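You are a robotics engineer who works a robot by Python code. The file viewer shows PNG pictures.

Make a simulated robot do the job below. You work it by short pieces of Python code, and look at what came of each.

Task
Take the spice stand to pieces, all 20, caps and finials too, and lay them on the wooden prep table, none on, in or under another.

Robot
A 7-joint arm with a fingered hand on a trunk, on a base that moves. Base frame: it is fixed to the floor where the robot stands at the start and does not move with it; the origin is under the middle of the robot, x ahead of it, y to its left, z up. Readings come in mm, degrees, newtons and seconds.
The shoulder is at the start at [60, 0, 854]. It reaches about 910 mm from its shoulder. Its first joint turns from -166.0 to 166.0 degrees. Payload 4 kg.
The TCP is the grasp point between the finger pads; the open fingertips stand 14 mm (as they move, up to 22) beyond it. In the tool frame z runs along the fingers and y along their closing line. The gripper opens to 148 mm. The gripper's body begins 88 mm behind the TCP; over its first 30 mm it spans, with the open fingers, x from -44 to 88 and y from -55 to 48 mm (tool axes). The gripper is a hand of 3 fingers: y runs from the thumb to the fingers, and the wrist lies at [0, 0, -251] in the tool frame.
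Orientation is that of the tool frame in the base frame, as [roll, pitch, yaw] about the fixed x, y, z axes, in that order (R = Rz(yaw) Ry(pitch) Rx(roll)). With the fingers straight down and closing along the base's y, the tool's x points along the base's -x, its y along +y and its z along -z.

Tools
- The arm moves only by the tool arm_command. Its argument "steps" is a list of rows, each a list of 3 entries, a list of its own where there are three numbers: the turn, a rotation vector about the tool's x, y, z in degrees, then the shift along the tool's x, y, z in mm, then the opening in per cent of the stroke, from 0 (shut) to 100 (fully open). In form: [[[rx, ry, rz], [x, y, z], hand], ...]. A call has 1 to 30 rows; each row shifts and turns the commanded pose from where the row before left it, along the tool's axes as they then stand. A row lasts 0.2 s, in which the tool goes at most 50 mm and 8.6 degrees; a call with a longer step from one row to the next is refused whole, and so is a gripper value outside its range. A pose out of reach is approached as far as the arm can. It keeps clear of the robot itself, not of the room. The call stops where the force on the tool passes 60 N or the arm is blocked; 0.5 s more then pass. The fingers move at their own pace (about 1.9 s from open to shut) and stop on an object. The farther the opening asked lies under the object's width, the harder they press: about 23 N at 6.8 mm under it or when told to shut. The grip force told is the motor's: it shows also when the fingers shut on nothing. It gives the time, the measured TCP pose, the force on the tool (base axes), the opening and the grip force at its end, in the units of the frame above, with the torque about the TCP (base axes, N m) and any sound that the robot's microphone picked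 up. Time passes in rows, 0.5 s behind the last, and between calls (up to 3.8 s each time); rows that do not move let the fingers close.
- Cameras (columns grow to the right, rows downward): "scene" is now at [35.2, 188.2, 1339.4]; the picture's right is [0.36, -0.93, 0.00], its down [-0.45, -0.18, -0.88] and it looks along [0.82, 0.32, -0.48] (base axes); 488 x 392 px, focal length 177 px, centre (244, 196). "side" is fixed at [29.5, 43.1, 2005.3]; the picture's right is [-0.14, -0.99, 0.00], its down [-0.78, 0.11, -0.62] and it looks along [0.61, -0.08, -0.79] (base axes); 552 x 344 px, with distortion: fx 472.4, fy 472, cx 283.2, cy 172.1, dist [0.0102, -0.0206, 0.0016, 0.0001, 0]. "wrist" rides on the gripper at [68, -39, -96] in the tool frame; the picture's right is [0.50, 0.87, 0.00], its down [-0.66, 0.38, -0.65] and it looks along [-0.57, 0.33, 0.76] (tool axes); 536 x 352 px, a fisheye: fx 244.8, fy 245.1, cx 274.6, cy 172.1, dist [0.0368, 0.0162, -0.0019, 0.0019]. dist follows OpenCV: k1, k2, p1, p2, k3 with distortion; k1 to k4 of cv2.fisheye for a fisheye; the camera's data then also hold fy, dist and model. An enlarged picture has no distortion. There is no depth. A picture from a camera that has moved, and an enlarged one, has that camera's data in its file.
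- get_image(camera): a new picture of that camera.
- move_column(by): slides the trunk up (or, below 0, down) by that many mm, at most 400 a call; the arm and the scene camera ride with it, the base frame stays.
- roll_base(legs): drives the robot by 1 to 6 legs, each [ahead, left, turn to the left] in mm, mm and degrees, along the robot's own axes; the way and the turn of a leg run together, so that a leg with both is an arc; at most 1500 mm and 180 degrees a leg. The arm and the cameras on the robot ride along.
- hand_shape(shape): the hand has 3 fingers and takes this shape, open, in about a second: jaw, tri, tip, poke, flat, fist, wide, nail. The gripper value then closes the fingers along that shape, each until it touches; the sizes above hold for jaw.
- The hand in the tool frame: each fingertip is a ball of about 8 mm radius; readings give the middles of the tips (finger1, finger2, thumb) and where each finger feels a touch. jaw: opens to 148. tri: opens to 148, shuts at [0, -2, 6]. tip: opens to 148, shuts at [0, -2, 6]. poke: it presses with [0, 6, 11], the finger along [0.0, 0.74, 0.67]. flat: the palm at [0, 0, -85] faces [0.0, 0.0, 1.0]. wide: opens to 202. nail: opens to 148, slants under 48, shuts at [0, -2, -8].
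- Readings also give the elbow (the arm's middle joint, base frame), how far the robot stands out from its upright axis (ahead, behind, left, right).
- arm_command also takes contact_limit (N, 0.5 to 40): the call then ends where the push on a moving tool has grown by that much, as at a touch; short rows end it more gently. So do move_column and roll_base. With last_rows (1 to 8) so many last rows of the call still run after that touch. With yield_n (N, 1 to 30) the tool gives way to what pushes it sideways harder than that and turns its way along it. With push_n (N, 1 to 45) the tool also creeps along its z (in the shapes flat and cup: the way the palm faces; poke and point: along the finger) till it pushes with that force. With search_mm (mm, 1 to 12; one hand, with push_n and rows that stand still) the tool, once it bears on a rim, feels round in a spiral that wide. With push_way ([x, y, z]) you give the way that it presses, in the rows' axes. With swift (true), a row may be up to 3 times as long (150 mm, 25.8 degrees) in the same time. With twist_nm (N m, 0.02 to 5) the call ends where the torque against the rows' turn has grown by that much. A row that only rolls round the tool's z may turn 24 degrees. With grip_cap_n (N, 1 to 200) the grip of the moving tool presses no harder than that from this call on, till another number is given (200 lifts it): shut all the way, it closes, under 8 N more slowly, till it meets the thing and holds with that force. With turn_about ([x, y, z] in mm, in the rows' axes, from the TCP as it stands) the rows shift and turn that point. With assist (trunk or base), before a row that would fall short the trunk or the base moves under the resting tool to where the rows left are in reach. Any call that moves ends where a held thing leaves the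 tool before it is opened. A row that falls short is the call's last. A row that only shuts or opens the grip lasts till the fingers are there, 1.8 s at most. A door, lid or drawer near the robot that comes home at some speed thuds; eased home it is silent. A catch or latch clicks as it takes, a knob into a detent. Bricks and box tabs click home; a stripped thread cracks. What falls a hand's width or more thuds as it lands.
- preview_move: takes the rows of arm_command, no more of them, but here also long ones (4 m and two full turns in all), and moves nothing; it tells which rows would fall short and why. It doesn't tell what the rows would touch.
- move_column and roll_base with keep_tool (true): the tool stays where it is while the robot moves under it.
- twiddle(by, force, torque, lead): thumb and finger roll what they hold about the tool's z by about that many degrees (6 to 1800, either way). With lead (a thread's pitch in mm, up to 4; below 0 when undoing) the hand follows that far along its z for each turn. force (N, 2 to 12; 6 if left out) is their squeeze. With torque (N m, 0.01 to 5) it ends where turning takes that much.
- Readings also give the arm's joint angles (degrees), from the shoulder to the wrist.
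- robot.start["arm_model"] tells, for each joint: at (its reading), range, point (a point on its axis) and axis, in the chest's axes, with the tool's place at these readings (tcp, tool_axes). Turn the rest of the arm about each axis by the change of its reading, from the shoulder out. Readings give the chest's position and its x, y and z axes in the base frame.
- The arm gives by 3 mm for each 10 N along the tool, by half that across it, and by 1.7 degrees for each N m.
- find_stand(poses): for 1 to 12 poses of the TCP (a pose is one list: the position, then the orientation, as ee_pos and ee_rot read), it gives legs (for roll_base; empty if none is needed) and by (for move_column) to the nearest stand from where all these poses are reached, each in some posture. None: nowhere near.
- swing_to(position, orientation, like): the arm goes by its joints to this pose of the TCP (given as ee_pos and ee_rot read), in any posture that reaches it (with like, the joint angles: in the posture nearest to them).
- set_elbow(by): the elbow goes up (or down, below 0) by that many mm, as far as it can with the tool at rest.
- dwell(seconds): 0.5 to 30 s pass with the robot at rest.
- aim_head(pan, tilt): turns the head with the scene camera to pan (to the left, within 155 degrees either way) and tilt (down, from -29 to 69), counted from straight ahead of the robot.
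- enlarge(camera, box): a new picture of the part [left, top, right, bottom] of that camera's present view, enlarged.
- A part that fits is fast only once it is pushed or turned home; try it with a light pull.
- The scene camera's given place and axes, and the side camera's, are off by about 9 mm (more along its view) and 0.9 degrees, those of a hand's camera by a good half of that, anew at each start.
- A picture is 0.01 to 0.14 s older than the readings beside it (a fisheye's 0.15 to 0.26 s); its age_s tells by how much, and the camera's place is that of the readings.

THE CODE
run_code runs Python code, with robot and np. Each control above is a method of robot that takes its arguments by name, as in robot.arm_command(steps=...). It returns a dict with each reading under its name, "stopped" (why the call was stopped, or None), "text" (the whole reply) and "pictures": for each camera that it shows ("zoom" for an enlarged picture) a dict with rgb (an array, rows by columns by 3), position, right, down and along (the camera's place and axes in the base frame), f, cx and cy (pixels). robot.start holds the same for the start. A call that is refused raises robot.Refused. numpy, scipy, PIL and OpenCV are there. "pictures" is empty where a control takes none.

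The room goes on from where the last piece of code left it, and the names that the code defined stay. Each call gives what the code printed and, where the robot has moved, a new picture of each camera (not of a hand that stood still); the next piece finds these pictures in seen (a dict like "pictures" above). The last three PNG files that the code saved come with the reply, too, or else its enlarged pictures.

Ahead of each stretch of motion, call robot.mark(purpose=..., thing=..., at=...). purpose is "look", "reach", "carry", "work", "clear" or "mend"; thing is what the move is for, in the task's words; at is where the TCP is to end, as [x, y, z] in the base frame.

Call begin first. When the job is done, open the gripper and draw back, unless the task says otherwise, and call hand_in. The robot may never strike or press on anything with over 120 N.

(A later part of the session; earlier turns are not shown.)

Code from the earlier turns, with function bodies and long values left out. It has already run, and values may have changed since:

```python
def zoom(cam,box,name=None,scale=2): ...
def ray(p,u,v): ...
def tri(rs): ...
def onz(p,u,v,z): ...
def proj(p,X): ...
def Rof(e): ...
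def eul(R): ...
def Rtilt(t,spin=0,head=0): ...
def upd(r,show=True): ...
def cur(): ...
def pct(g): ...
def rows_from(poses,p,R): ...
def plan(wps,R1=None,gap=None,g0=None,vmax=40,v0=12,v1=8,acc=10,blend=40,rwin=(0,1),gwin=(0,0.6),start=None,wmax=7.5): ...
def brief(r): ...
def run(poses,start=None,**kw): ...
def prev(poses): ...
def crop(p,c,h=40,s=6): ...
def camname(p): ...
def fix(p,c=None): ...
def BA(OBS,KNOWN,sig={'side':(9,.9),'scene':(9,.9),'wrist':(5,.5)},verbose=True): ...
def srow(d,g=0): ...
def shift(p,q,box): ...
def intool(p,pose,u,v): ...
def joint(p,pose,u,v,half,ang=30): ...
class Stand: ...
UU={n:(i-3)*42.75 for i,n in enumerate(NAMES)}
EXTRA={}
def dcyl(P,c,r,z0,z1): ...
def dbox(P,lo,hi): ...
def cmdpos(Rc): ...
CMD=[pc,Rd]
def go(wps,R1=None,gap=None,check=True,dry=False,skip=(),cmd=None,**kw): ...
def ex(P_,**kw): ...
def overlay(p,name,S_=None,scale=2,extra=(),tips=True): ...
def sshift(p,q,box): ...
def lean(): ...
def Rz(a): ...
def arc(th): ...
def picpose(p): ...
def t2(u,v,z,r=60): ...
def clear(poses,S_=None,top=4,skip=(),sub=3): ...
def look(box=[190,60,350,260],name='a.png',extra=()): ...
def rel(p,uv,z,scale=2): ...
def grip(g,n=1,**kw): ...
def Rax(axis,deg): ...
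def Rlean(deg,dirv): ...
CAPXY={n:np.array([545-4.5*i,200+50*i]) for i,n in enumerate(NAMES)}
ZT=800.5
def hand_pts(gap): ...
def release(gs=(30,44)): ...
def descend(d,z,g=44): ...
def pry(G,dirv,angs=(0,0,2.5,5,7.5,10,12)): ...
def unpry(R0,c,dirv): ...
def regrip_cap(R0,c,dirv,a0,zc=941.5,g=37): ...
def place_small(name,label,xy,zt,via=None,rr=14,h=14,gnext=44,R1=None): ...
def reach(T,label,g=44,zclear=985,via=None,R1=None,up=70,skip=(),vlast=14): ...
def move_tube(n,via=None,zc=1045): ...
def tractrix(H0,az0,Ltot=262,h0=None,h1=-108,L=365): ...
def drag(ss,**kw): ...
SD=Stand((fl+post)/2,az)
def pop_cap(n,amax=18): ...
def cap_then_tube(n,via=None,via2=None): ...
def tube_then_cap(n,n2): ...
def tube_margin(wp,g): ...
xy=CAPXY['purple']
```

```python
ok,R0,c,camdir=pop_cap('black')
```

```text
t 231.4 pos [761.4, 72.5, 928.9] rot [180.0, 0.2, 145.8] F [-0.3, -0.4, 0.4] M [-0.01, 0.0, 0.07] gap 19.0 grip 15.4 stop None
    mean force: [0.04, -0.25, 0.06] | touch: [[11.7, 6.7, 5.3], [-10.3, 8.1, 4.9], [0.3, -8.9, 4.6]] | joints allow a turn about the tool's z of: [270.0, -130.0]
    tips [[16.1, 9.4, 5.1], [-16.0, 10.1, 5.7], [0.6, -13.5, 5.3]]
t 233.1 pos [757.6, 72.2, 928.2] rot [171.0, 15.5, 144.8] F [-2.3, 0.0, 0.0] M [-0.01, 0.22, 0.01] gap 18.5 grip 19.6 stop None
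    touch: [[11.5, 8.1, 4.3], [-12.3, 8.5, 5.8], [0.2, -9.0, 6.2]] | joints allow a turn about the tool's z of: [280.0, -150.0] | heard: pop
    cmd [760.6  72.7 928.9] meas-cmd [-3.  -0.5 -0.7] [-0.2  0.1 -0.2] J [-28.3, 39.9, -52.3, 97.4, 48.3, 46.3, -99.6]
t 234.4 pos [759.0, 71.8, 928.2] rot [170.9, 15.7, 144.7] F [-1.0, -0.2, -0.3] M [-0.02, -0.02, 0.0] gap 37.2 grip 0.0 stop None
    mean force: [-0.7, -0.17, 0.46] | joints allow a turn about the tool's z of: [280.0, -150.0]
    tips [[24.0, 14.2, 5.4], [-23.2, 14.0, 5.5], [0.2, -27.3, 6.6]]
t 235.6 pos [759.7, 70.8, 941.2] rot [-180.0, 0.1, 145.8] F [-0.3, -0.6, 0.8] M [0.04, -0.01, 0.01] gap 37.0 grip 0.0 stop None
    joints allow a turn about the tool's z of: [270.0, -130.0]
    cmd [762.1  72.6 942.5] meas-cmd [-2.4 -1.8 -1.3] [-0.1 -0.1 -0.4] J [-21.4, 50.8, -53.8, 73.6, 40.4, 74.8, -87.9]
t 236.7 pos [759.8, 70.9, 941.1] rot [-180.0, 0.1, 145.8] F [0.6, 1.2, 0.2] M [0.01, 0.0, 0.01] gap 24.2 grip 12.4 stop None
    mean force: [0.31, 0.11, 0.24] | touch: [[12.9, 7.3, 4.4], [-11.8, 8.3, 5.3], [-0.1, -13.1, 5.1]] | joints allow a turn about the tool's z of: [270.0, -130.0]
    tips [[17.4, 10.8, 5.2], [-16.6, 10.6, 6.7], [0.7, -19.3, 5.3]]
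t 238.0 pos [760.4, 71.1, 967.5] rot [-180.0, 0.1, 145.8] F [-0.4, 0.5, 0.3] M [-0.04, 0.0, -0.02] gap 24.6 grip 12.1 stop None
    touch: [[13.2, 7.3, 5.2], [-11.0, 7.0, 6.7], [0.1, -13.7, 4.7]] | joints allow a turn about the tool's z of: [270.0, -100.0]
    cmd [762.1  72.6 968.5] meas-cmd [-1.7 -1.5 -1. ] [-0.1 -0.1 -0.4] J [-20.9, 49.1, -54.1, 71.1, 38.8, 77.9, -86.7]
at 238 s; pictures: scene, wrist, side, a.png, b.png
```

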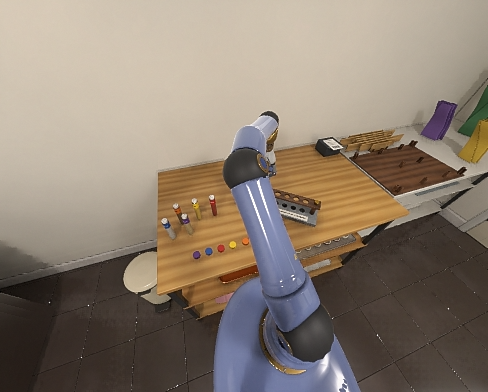

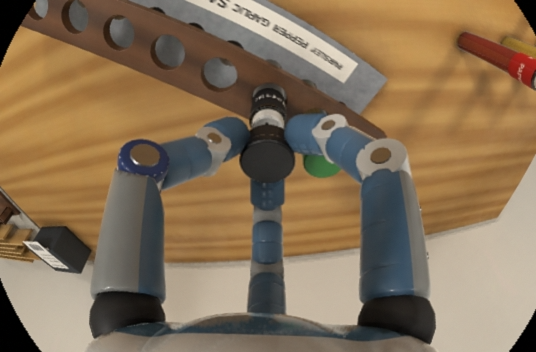

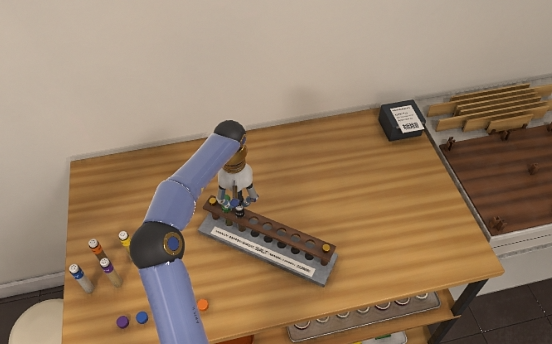

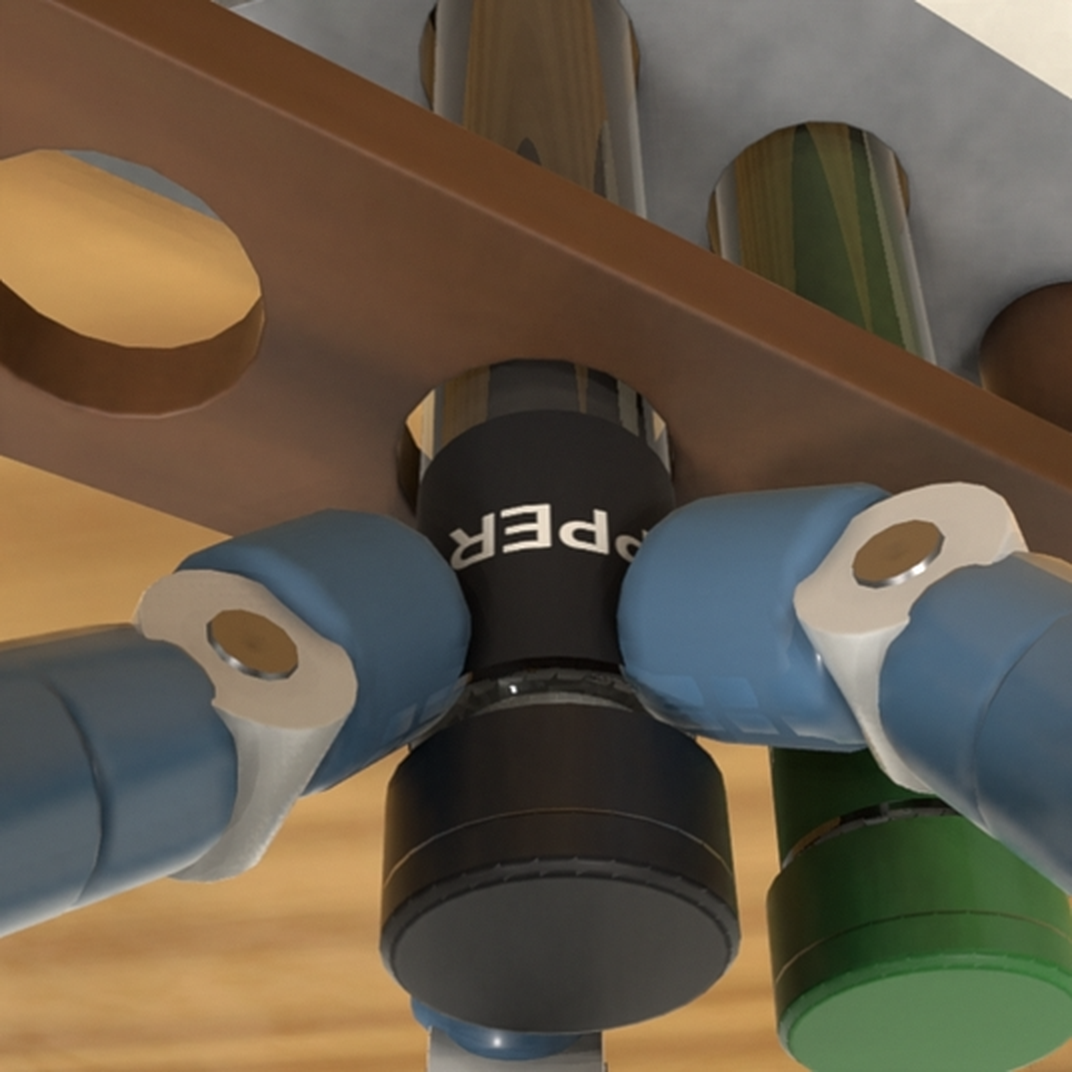

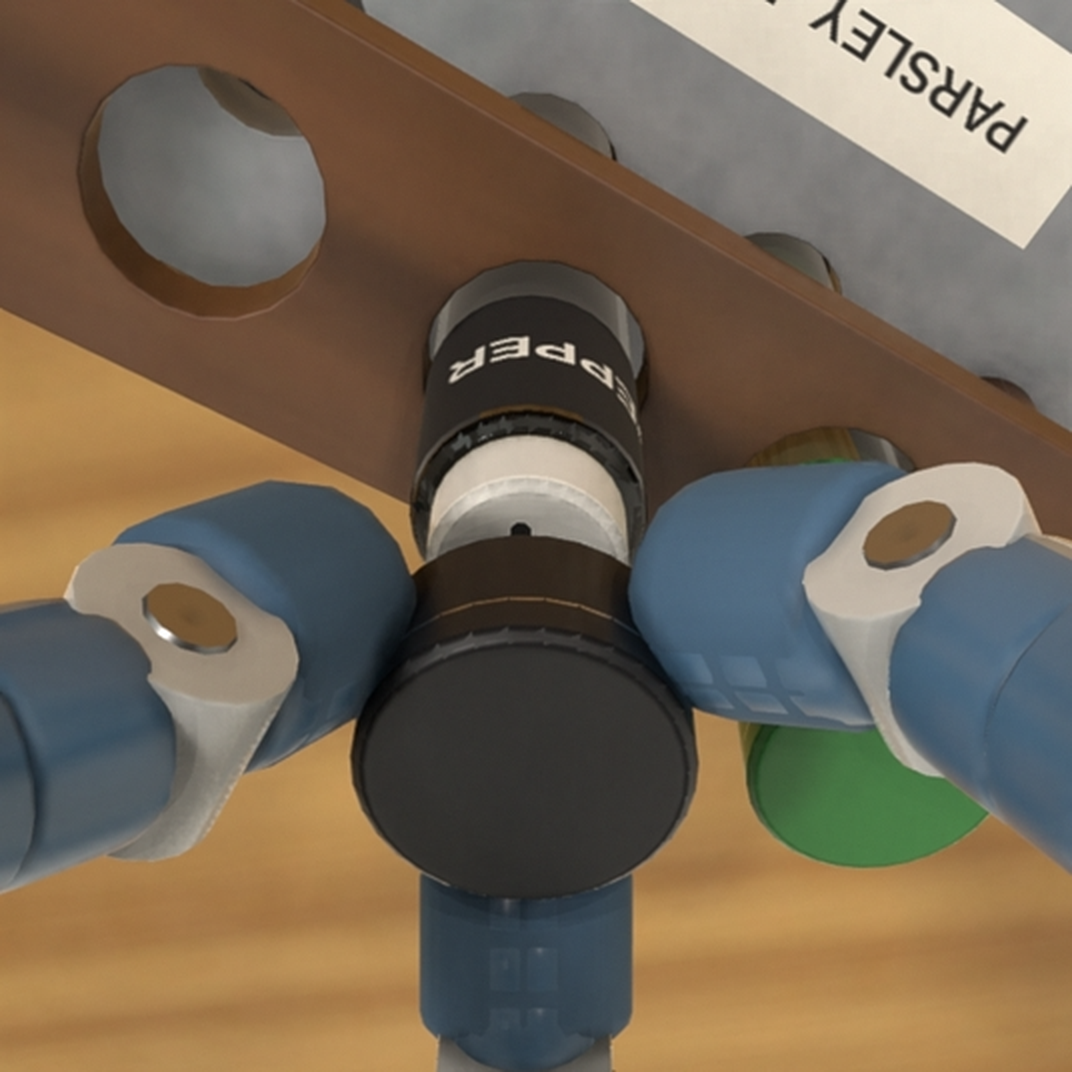

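```python
CAPXY['black']=np.array([550,145.]); CAPXY['green']=np.array([555,90.])
SD.off.add('cap_black')
place_small('cap_black','pepper cap',CAPXY['black'],816.5)
reach(SD.w(UU['black'],-2,923),'pepper tube')
pL=look([205,50,335,230])
```

```text
clear: [('x_cap_orange', (15.8, 'f1', 11.0)), ('tube_black', (35.4, 'f2', 0.0)), ('cap_green', (41.7, 'f2', 0.0)), ('tube_green', (51.4, 'f2', 0.0))]
t 240.8 pos [548.1, 145.4, 815.5] rot [-180.0, 0.1, 145.8] F [-0.3, -0.2, -0.6] M [0.03, -0.01, -0.01] gap 24.6 grip 12.1 stop None
    touch: [[13.6, 6.9, 5.1], [-12.1, 7.3, 5.1], [-0.8, -14.2, 5.3]] | joints allow a turn about the tool's z of: [290.0, -180.0]
    cmd [550.  145.  816.5] meas-cmd [-1.9  0.4 -1. ] [-0.1 -0.1 -0.4] J [-42.1, 34.2, -49.1, 131.4, 48.5, 34.5, -100.5]
t 242.2 pos [548.2, 145.3, 815.8] rot [-180.0, 0.1, 145.8] F [-0.2, 0.6, -0.2] M [-0.02, -0.01, -0.03] gap 43.8 grip 0.1 stop None
    mean force: [-0.07, -0.02, 0.06] | joints allow a turn about the tool's z of: [290.0, -180.0]
    tips [[26.0, 15.1, 5.8], [-26.1, 14.2, 5.4], [0.9, -30.4, 6.1]]
clear: [('tube_black', (7.8, 'f2', 12.0)), ('cap_green', (14.7, 'f2', 10.3)), ('tube_green', (16.2, 'f2', 12.0)), ('rail', (18.0, 'th', 12.0))]
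t 245.4 pos [758.5, 72.1, 923.2] rot [-180.0, 0.1, 145.8] F [-0.1, -0.1, 0.3] M [0.01, -0.01, -0.01] gap 43.7 grip 0.1 stop None
    joints allow a turn about the tool's z of: [270.0, -140.0]
    cmd [760.4  73.7 923. ] meas-cmd [-1.9 -1.6  0.2] [-0.1 -0.1 -0.4] J [-21.0, 51.1, -51.7, 75.6, 40.0, 71.8, -88.0]
pic pose [758.1  72.7 923. ] local [ 85.6  -3.4 923. ]
at 245 s; pictures: scene, wrist, side, a.png
```

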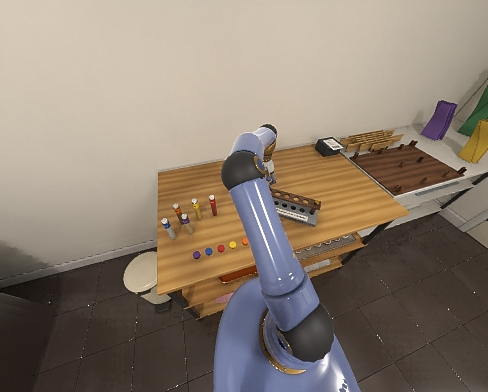

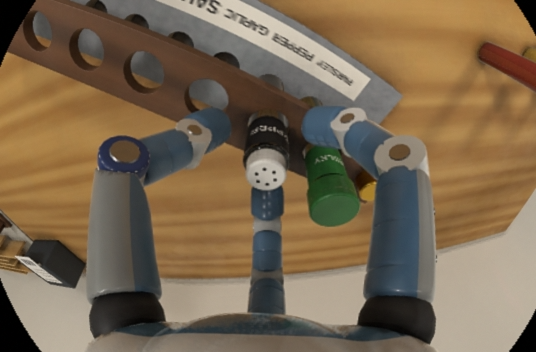

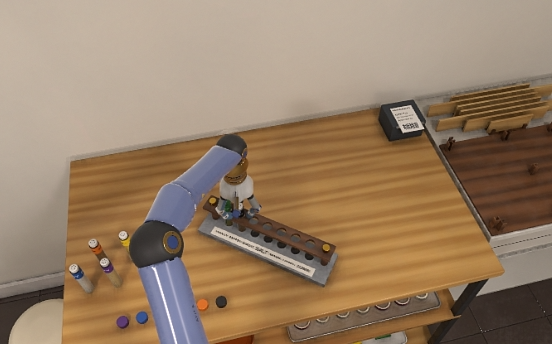

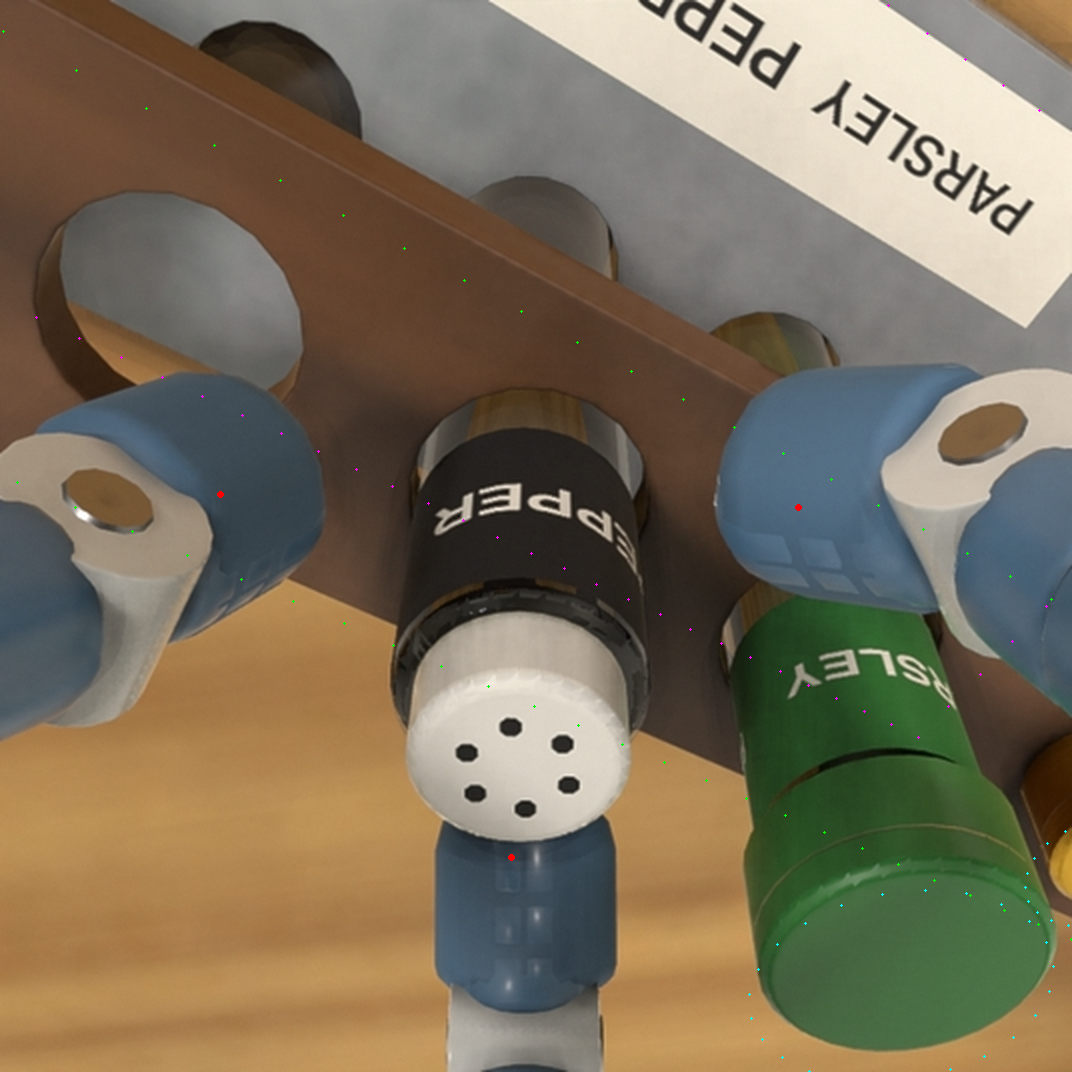

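```python
r=move_tube('black')
```

```text
t 247.0 pos [758.4, 72.4, 923.1] rot [-180.0, 0.1, 145.8] F [-0.5, 0.0, -0.5] M [-0.04, 0.02, -0.01] gap 20.3 grip 8.3 stop None
    mean force: [0.06, -0.01, 0.29] | touch: [[10.6, 7.2, 5.7], [-10.3, 8.2, 5.7], [-0.1, -11.1, 5.6]] | joints allow a turn about the tool's z of: [270.0, -140.0]
    tips [[16.0, 8.6, 5.9], [-15.7, 10.1, 6.5], [-0.5, -17.0, 6.1]]
clear: [('cap_green', (18.6, 'held', 0.0)), ('tube_green', (21.4, 'held', 0.0)), ('x_tube_purple', (26.8, 'f1', 11.0)), ('rail', (34.4, 'held', 0.0))]
t 251.1 pos [645.4, 347.1, 923.7] rot [-180.0, 0.1, 145.8] F [0.7, 0.0, -0.5] M [-0.02, 0.01, -0.02] gap 21.2 grip 9.1 stop None
    touch: [[11.8, 7.0, 4.8], [-11.1, 6.9, 6.2], [-0.1, -11.2, 5.4]] | joints allow a turn about the tool's z of: [250.0, -190.0]
    cmd [646. 347. 926.] meas-cmd [-0.6  0.1 -2.3] [-0.1 -0.1 -0.4] J [-63.6, 41.0, -56.3, 96.7, 37.7, 63.2, -60.1]
t 252.6 pos [645.1, 345.7, 917.0] rot [-180.0, 0.1, 145.8] F [1.0, -0.3, 1.4] M [0.0, 0.02, 0.0] gap 21.5 grip 9.5 stop stopped in row 5: the force on the tool changed by as much as was asked; the commanded pose now lies on the row's line, as far along as the tool got
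    touch: [[10.3, 7.0, 4.5], [-11.0, 8.2, 5.9], [-0.3, -11.3, 4.5]] | joints allow a turn about the tool's z of: [250.0, -190.0] | stopped in row 5: the force on the tool changed by as much as was asked; the commanded pose now lies on the row's line, as far along as the tool got
    cmd [645.9 346.4 918.3] meas-cmd [-0.8 -0.7 -1.3] [-0.1 -0.1 -0.4] J [-63.1, 41.5, -55.5, 97.2, 38.1, 62.1, -60.5]
at 253 s; pictures: scene, wrist, side, a.png
```

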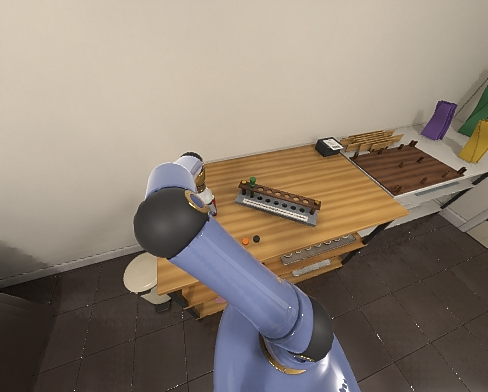

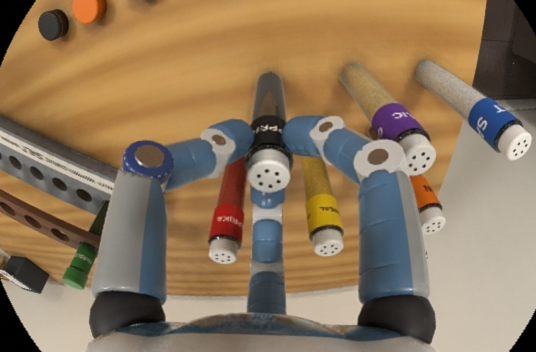

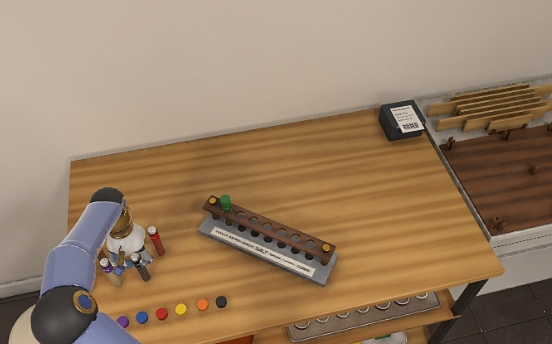

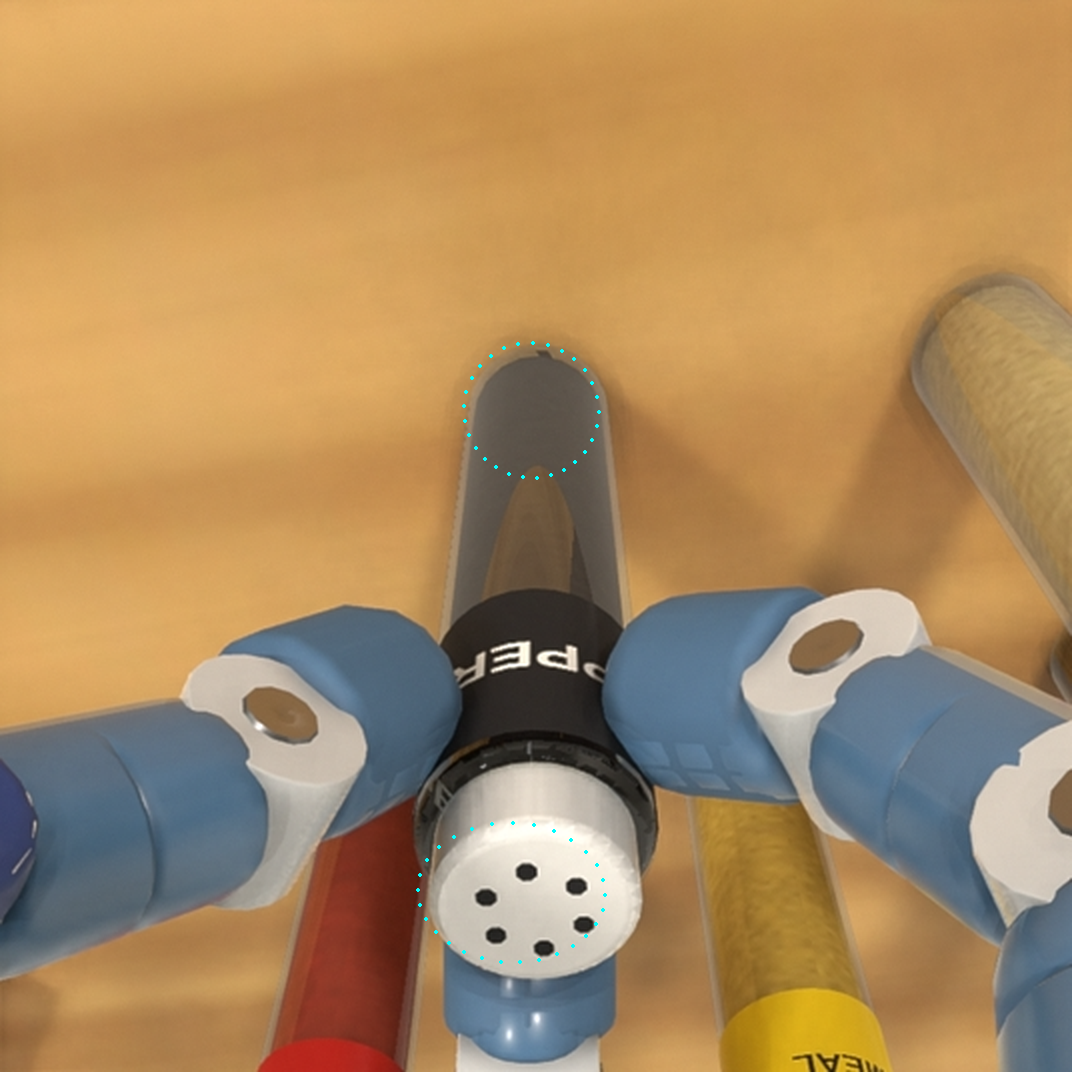

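```python
SD.set(SD.w(0,-1.5,0),SD.az+0.4)
pL=tube_then_cap('black','green')
```

```text
t 254.4 pos [645.1, 345.8, 916.7] rot [-180.0, 0.1, 145.8] F [0.3, -0.5, 0.1] M [0.01, -0.01, -0.01] gap 44.4 grip 0.1 stop None
    mean force: [-0.03, -0.19, 0.36] | joints allow a turn about the tool's z of: [250.0, -190.0]
clear: [('cap_green', (8.0, 'th', 12.3)), ('tube_green', (9.5, 'f2', 13.0)), ('x_tube_black', (14.2, 'th', 0.0)), ('rail', (25.3, 'th', 13.0))]
t 257.9 pos [781.0, 108.4, 928.8] rot [-180.0, 0.1, 145.8] F [-0.1, 0.1, 0.0] M [-0.01, -0.06, 0.0] gap 44.4 grip 0.1 stop None
    joints allow a turn about the tool's z of: [260.0, -130.0]
    cmd [783.9 109.5 930.3] meas-cmd [-2.9 -1.1 -1.5] [-0.1 -0.1 -0.4] J [-22.1, 53.4, -50.6, 68.6, 40.0, 75.0, -82.1]
pic pose [781.4 108.8 928.7] local [128.5  -1.7 928.7]
at 258 s; pictures: scene, wrist, side, a.png
```

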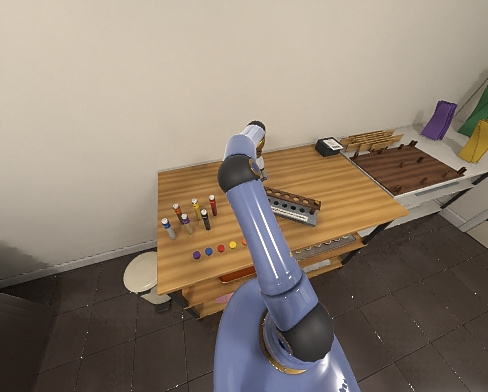

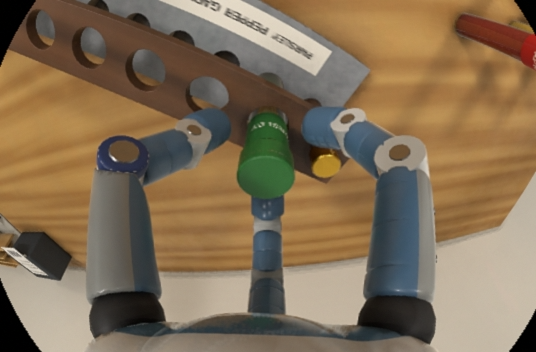

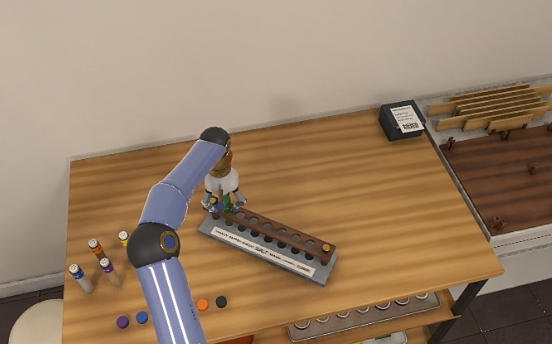

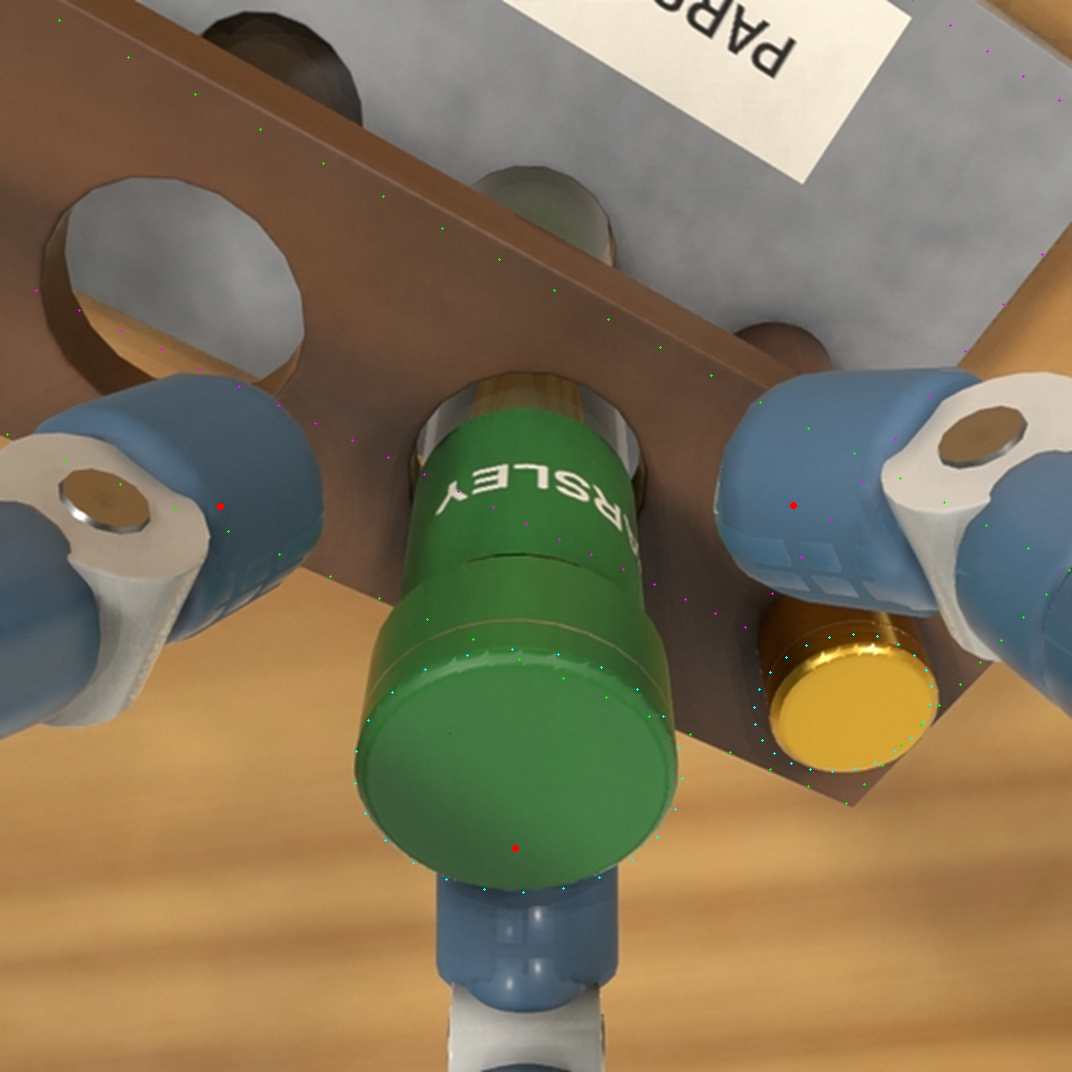

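```python
ok,R0,c,camdir=pop_cap('green')
```

```text
t 259.5 pos [782.1, 109.7, 929.3] rot [-180.0, 0.1, 145.8] F [0.7, 0.4, -0.1] M [-0.01, -0.07, -0.02] gap 22.9 grip 16.6 stop None
    mean force: [-0.01, 0.13, 0.08] | touch: [[10.5, 6.6, 4.0], [-11.2, 4.3, 5.7], [-0.8, -14.1, 4.4]] | joints allow a turn about the tool's z of: [260.0, -130.0]
    tips [[15.0, 8.7, 4.8], [-13.4, 8.5, 5.1], [0.3, -18.2, 4.8]]
t 261.2 pos [780.1, 108.8, 928.9] rot [170.9, 15.0, 144.7] F [-2.1, -1.1, 0.6] M [0.05, 0.3, 0.03] gap 23.0 grip 20.6 stop None
    touch: [[11.4, 5.9, 5.5], [-11.9, 5.8, 4.7], [-1.1, -12.7, 5.4]] | joints allow a turn about the tool's z of: [280.0, -150.0] | heard: pop
    cmd [782.3 109.6 928.9] meas-cmd [-2.2 -0.8  0. ] [ 0.2  0.5 -0.3] J [-30.9, 42.6, -51.9, 92.6, 47.4, 48.1, -93.0]
t 262.3 pos [780.4, 108.4, 926.7] rot [170.5, 15.4, 144.7] F [0.7, 0.1, 0.1] M [-0.01, 0.0, 0.02] gap 37.3 grip 0.1 stop None
    mean force: [-0.7, 0.11, -0.23] | joints allow a turn about the tool's z of: [280.0, -150.0]
    tips [[22.2, 12.6, 5.3], [-23.5, 12.7, 5.6], [0.1, -25.6, 6.3]]
t 263.4 pos [782.8, 109.5, 941.4] rot [-179.9, 0.1, 145.9] F [0.3, -0.2, -0.4] M [0.05, -0.01, 0.01] gap 36.8 grip 0.0 stop None
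    joints allow a turn about the tool's z of: [260.0, -100.0]
    cmd [783.9 109.5 942.5] meas-cmd [-1.1  0.  -1.1] [-0.1 -0.  -0.3] J [-21.9, 52.8, -50.9, 67.3, 39.4, 76.5, -81.6]
t 264.5 pos [782.3, 109.7, 941.5] rot [179.8, 0.1, 146.0] F [-0.1, 0.1, 0.6] M [0.03, -0.01, 0.03] gap 24.4 grip 8.5 stop None
    mean force: [-0.07, 0.19, 0.28] | touch: [[11.4, 6.6, 4.5], [-12.0, 6.6, 5.4], [0.4, -13.8, 5.8]] | joints allow a turn about the tool's z of: [260.0, -100.0]
    tips [[17.8, 8.8, 4.5], [-17.1, 9.7, 6.1], [0.0, -19.4, 6.4]]
t 265.8 pos [782.3, 107.8, 966.6] rot [179.8, 0.1, 146.0] F [0.2, 0.5, 0.4] M [-0.03, 0.0, 0.01] gap 24.3 grip 8.2 stop None
    touch: [[11.7, 7.1, 5.4], [-11.8, 8.5, 5.6], [-0.3, -14.1, 6.1]] | joints allow a turn about the tool's z of: [260.0, -100.0]
    cmd [783.9 109.5 968.5] meas-cmd [-1.6 -1.7 -1.9] [ 0.1 -0.2 -0.2] J [-21.2, 51.3, -51.0, 64.8, 38.2, 79.5, -80.6]
at 266 s; pictures: scene, wrist, side, a.png, b.png
```

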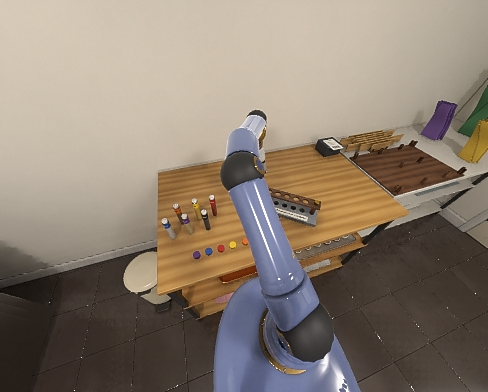

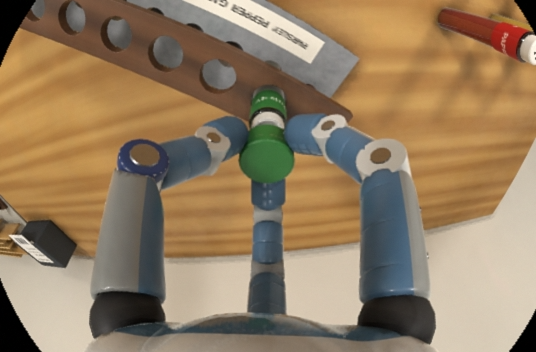

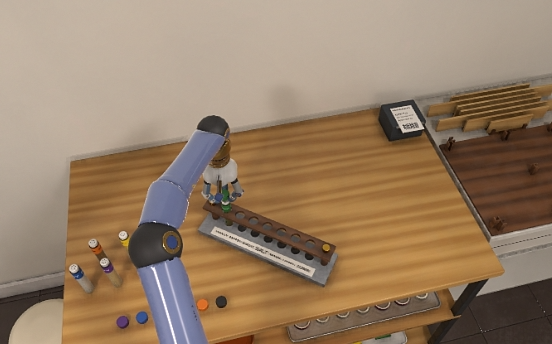

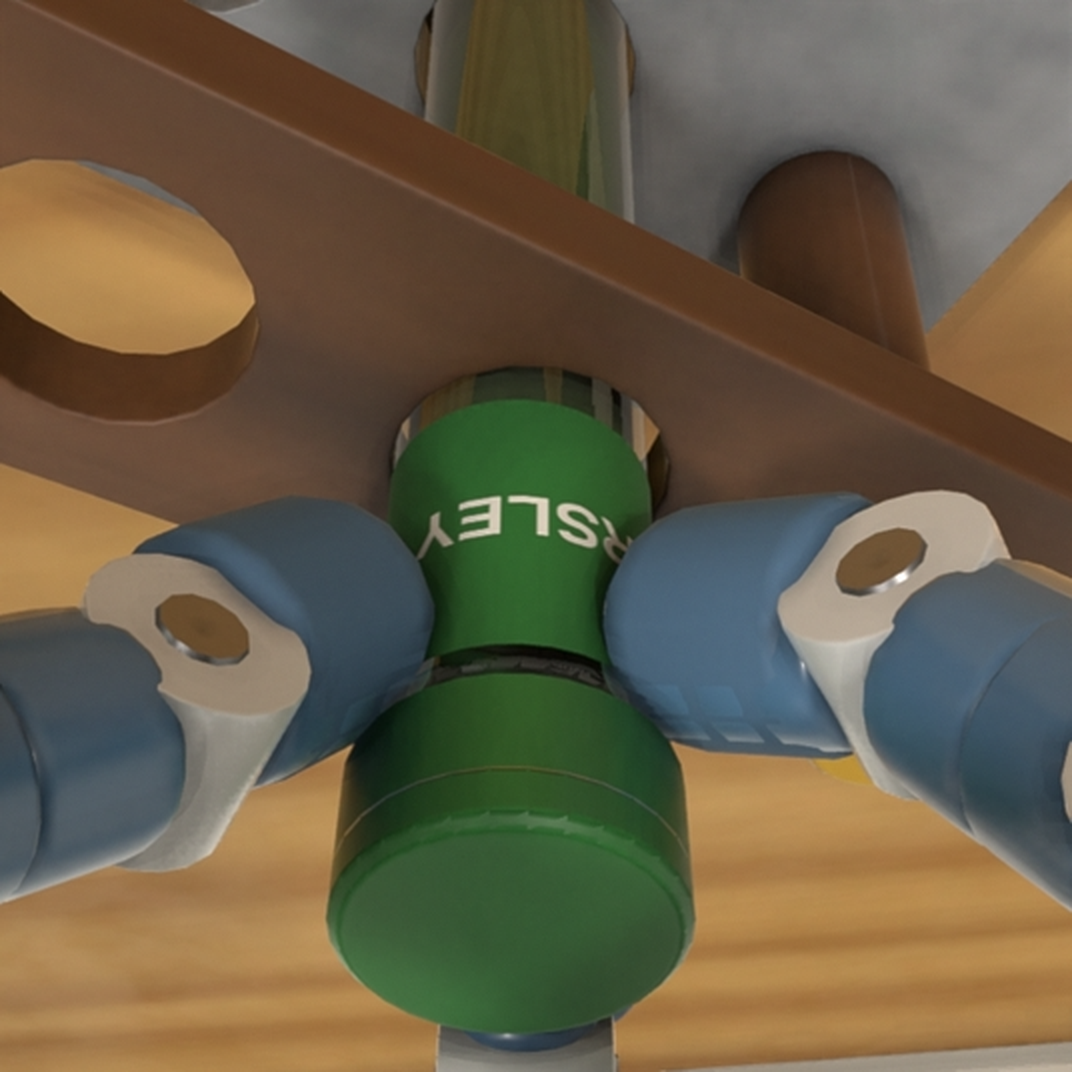

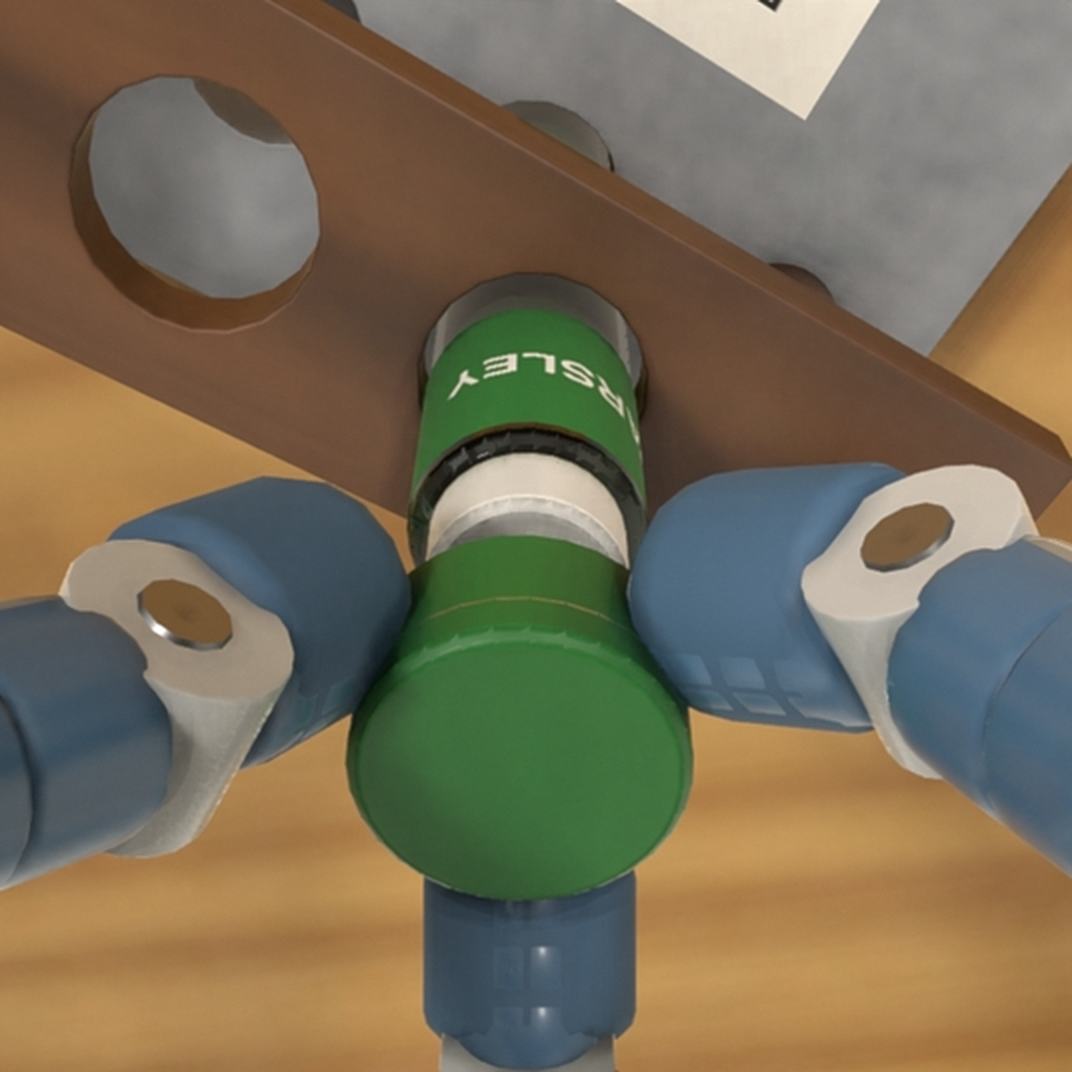

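```python
pL=cap_then_tube('green')
```

```text
clear: [('x_cap_black', (15.9, 'f1', 11.0)), ('tube_green', (35.6, 'f2', 0.0)), ('rail', (62.8, 'f2', 1.3)), ('x_cap_orange', (63.8, 'f1', 11.0))]
t 268.5 pos [553.6, 91.2, 816.5] rot [180.0, 0.0, 146.0] F [0.4, -0.1, -0.2] M [0.01, 0.01, -0.01] gap 24.2 grip 8.4 stop None
    touch: [[11.8, 7.2, 5.5], [-12.7, 6.9, 6.2], [-0.4, -14.3, 6.2]] | joints allow a turn about the tool's z of: [300.0, -170.0]
    cmd [555.   90.  816.5] meas-cmd [-1.4  1.2  0. ] [ 0.  -0.  -0.2] J [-32.1, 35.2, -48.4, 129.3, 47.9, 35.5, -108.6]
t 269.9 pos [553.6, 91.4, 816.7] rot [179.9, 0.1, 146.0] F [-0.4, 0.6, 0.3] M [0.03, 0.01, 0.0] gap 43.4 grip 0.0 stop None
    mean force: [0.04, -0.18, 0.18] | joints allow a turn about the tool's z of: [300.0, -170.0]
    tips [[24.8, 15.0, 5.0], [-25.3, 14.4, 5.9], [0.6, -29.6, 6.0]]
clear: [('tube_green', (9.5, 'f2', 12.0)), ('rail', (18.0, 'th', 12.0)), ('fin_L', (22.0, 'f1', 12.0)), ('x_cap_green', (26.3, 'f1', 0.0))]
t 273.1 pos [782.4, 109.6, 922.7] rot [179.9, 0.0, 146.0] F [-0.6, -0.6, -1.2] M [0.02, -0.03, -0.02] gap 43.5 grip 0.0 stop None
    joints allow a turn about the tool's z of: [260.0, -130.0]
    cmd [783.9 109.5 923. ] meas-cmd [-1.5  0.1 -0.3] [ 0.1 -0.1 -0.2] J [-21.9, 53.9, -50.2, 68.9, 40.2, 74.3, -82.3]
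pic pose [783.5 109.9 923.1] local [130.7  -0.5 923.1]
at 273 s; pictures: scene, wrist, side, a.png
```

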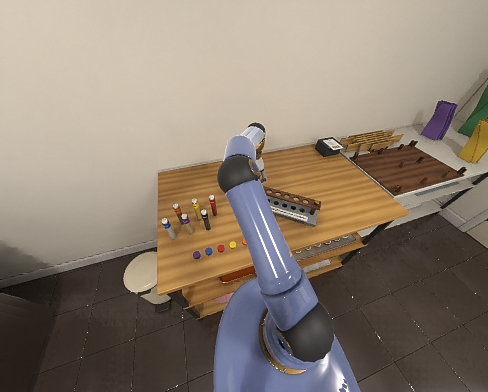

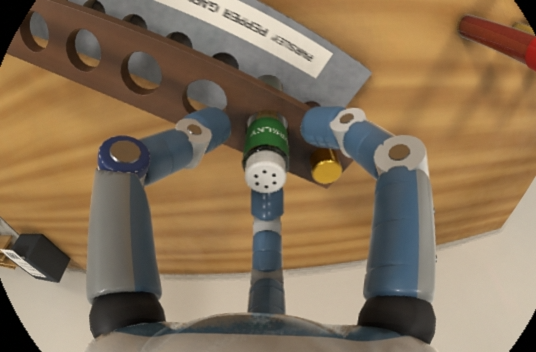

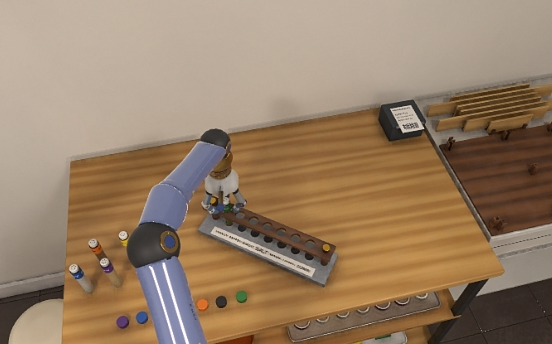

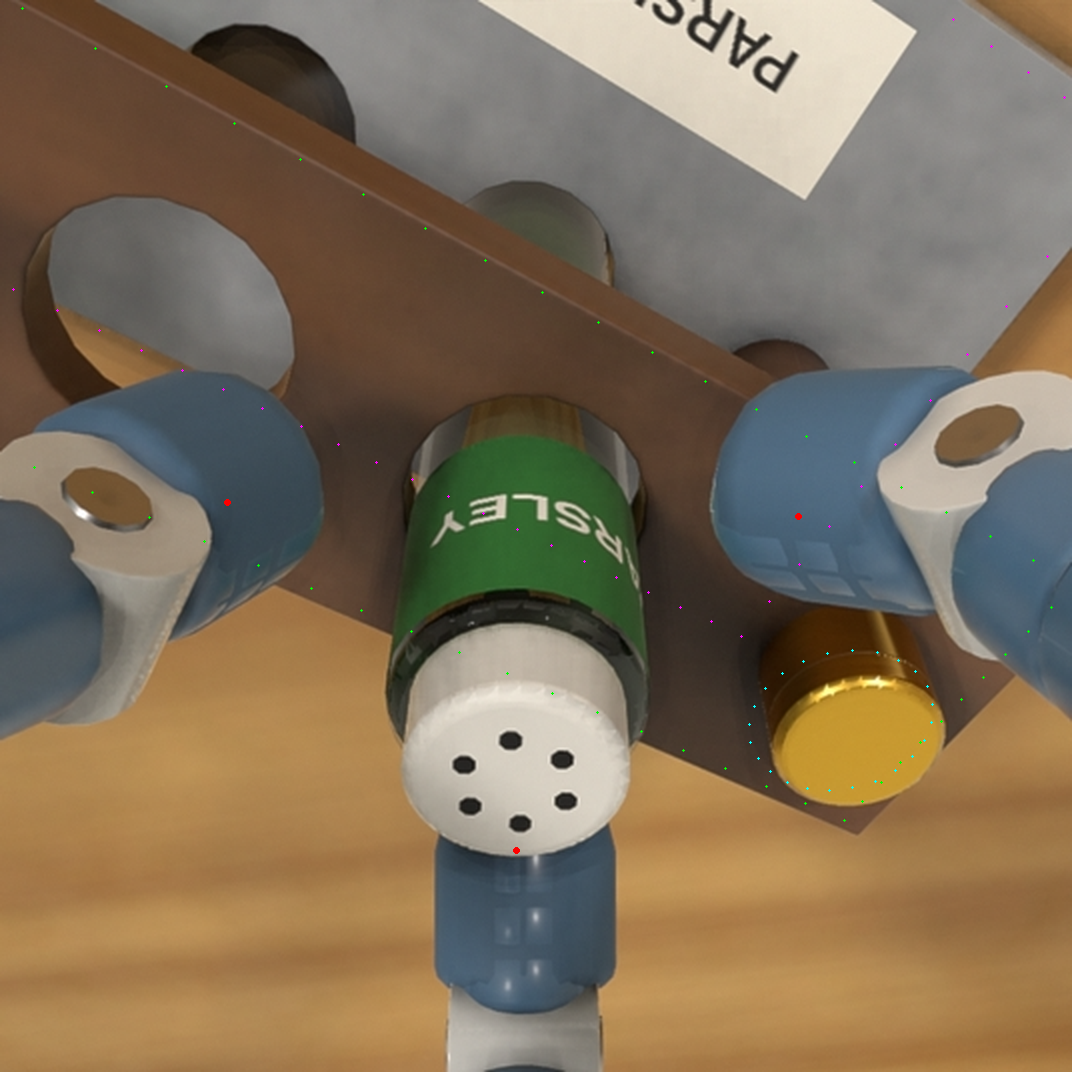

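```python
r=move_tube('green')
```

```text
t 274.6 pos [782.5, 109.5, 922.4] rot [180.0, 0.0, 146.0] F [-0.5, -0.8, -0.5] M [-0.03, -0.02, 0.0] gap 20.2 grip 8.2 stop None
    mean force: [-0.1, 0.0, 0.09] | touch: [[10.9, 5.9, 4.9], [-10.9, 6.1, 6.5], [-0.9, -11.5, 5.4]] | joints allow a turn about the tool's z of: [260.0, -130.0]
    tips [[15.7, 9.5, 4.2], [-16.2, 10.5, 6.3], [-0.6, -16.9, 5.6]]
clear: [('x_tube_black', (26.1, 'f1', 9.0)), ('x_tube_red', (33.5, 'f2', 9.0)), ('rail', (33.8, 'held', 0.0)), ('fin_L', (33.9, 'held', 0.0))]
t 278.2 pos [651.4, 271.4, 923.8] rot [180.0, 0.0, 146.0] F [0.4, -0.6, -1.3] M [0.05, -0.02, 0.0] gap 19.8 grip 8.1 stop None
    touch: [[9.5, 6.8, 5.2], [-12.2, 5.4, 6.5], [-1.2, -12.0, 6.3]] | joints allow a turn about the tool's z of: [260.0, -180.0]
    cmd [652. 271. 926.] meas-cmd [-0.6  0.4 -2.2] [ 0.  -0.  -0.2] J [-56.7, 37.9, -56.6, 101.6, 36.0, 60.7, -69.1]
t 279.8 pos [652.8, 270.9, 915.8] rot [180.0, 0.1, 146.0] F [0.9, -0.1, -0.2] M [0.01, -0.01, -0.02] gap 20.2 grip 9.7 stop stopped in row 6: the force on the tool changed by as much as was asked; the commanded pose now lies on the row's line, as far along as the tool got
    touch: [[9.8, 6.0, 5.1], [-11.7, 5.3, 5.7], [-1.0, -12.2, 5.8]] | joints allow a turn about the tool's z of: [260.0, -180.0] | stopped in row 6: the force on the tool changed by as much as was asked; the commanded pose now lies on the row's line, as far along as the tool got
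    cmd [651.4 271.  915.9] meas-cmd [ 1.4 -0.1 -0.1] [-0.1 -0.1 -0.2] J [-56.1, 38.4, -55.6, 102.1, 36.5, 59.5, -69.4]
at 280 s; pictures: scene, wrist, side, a.png
```

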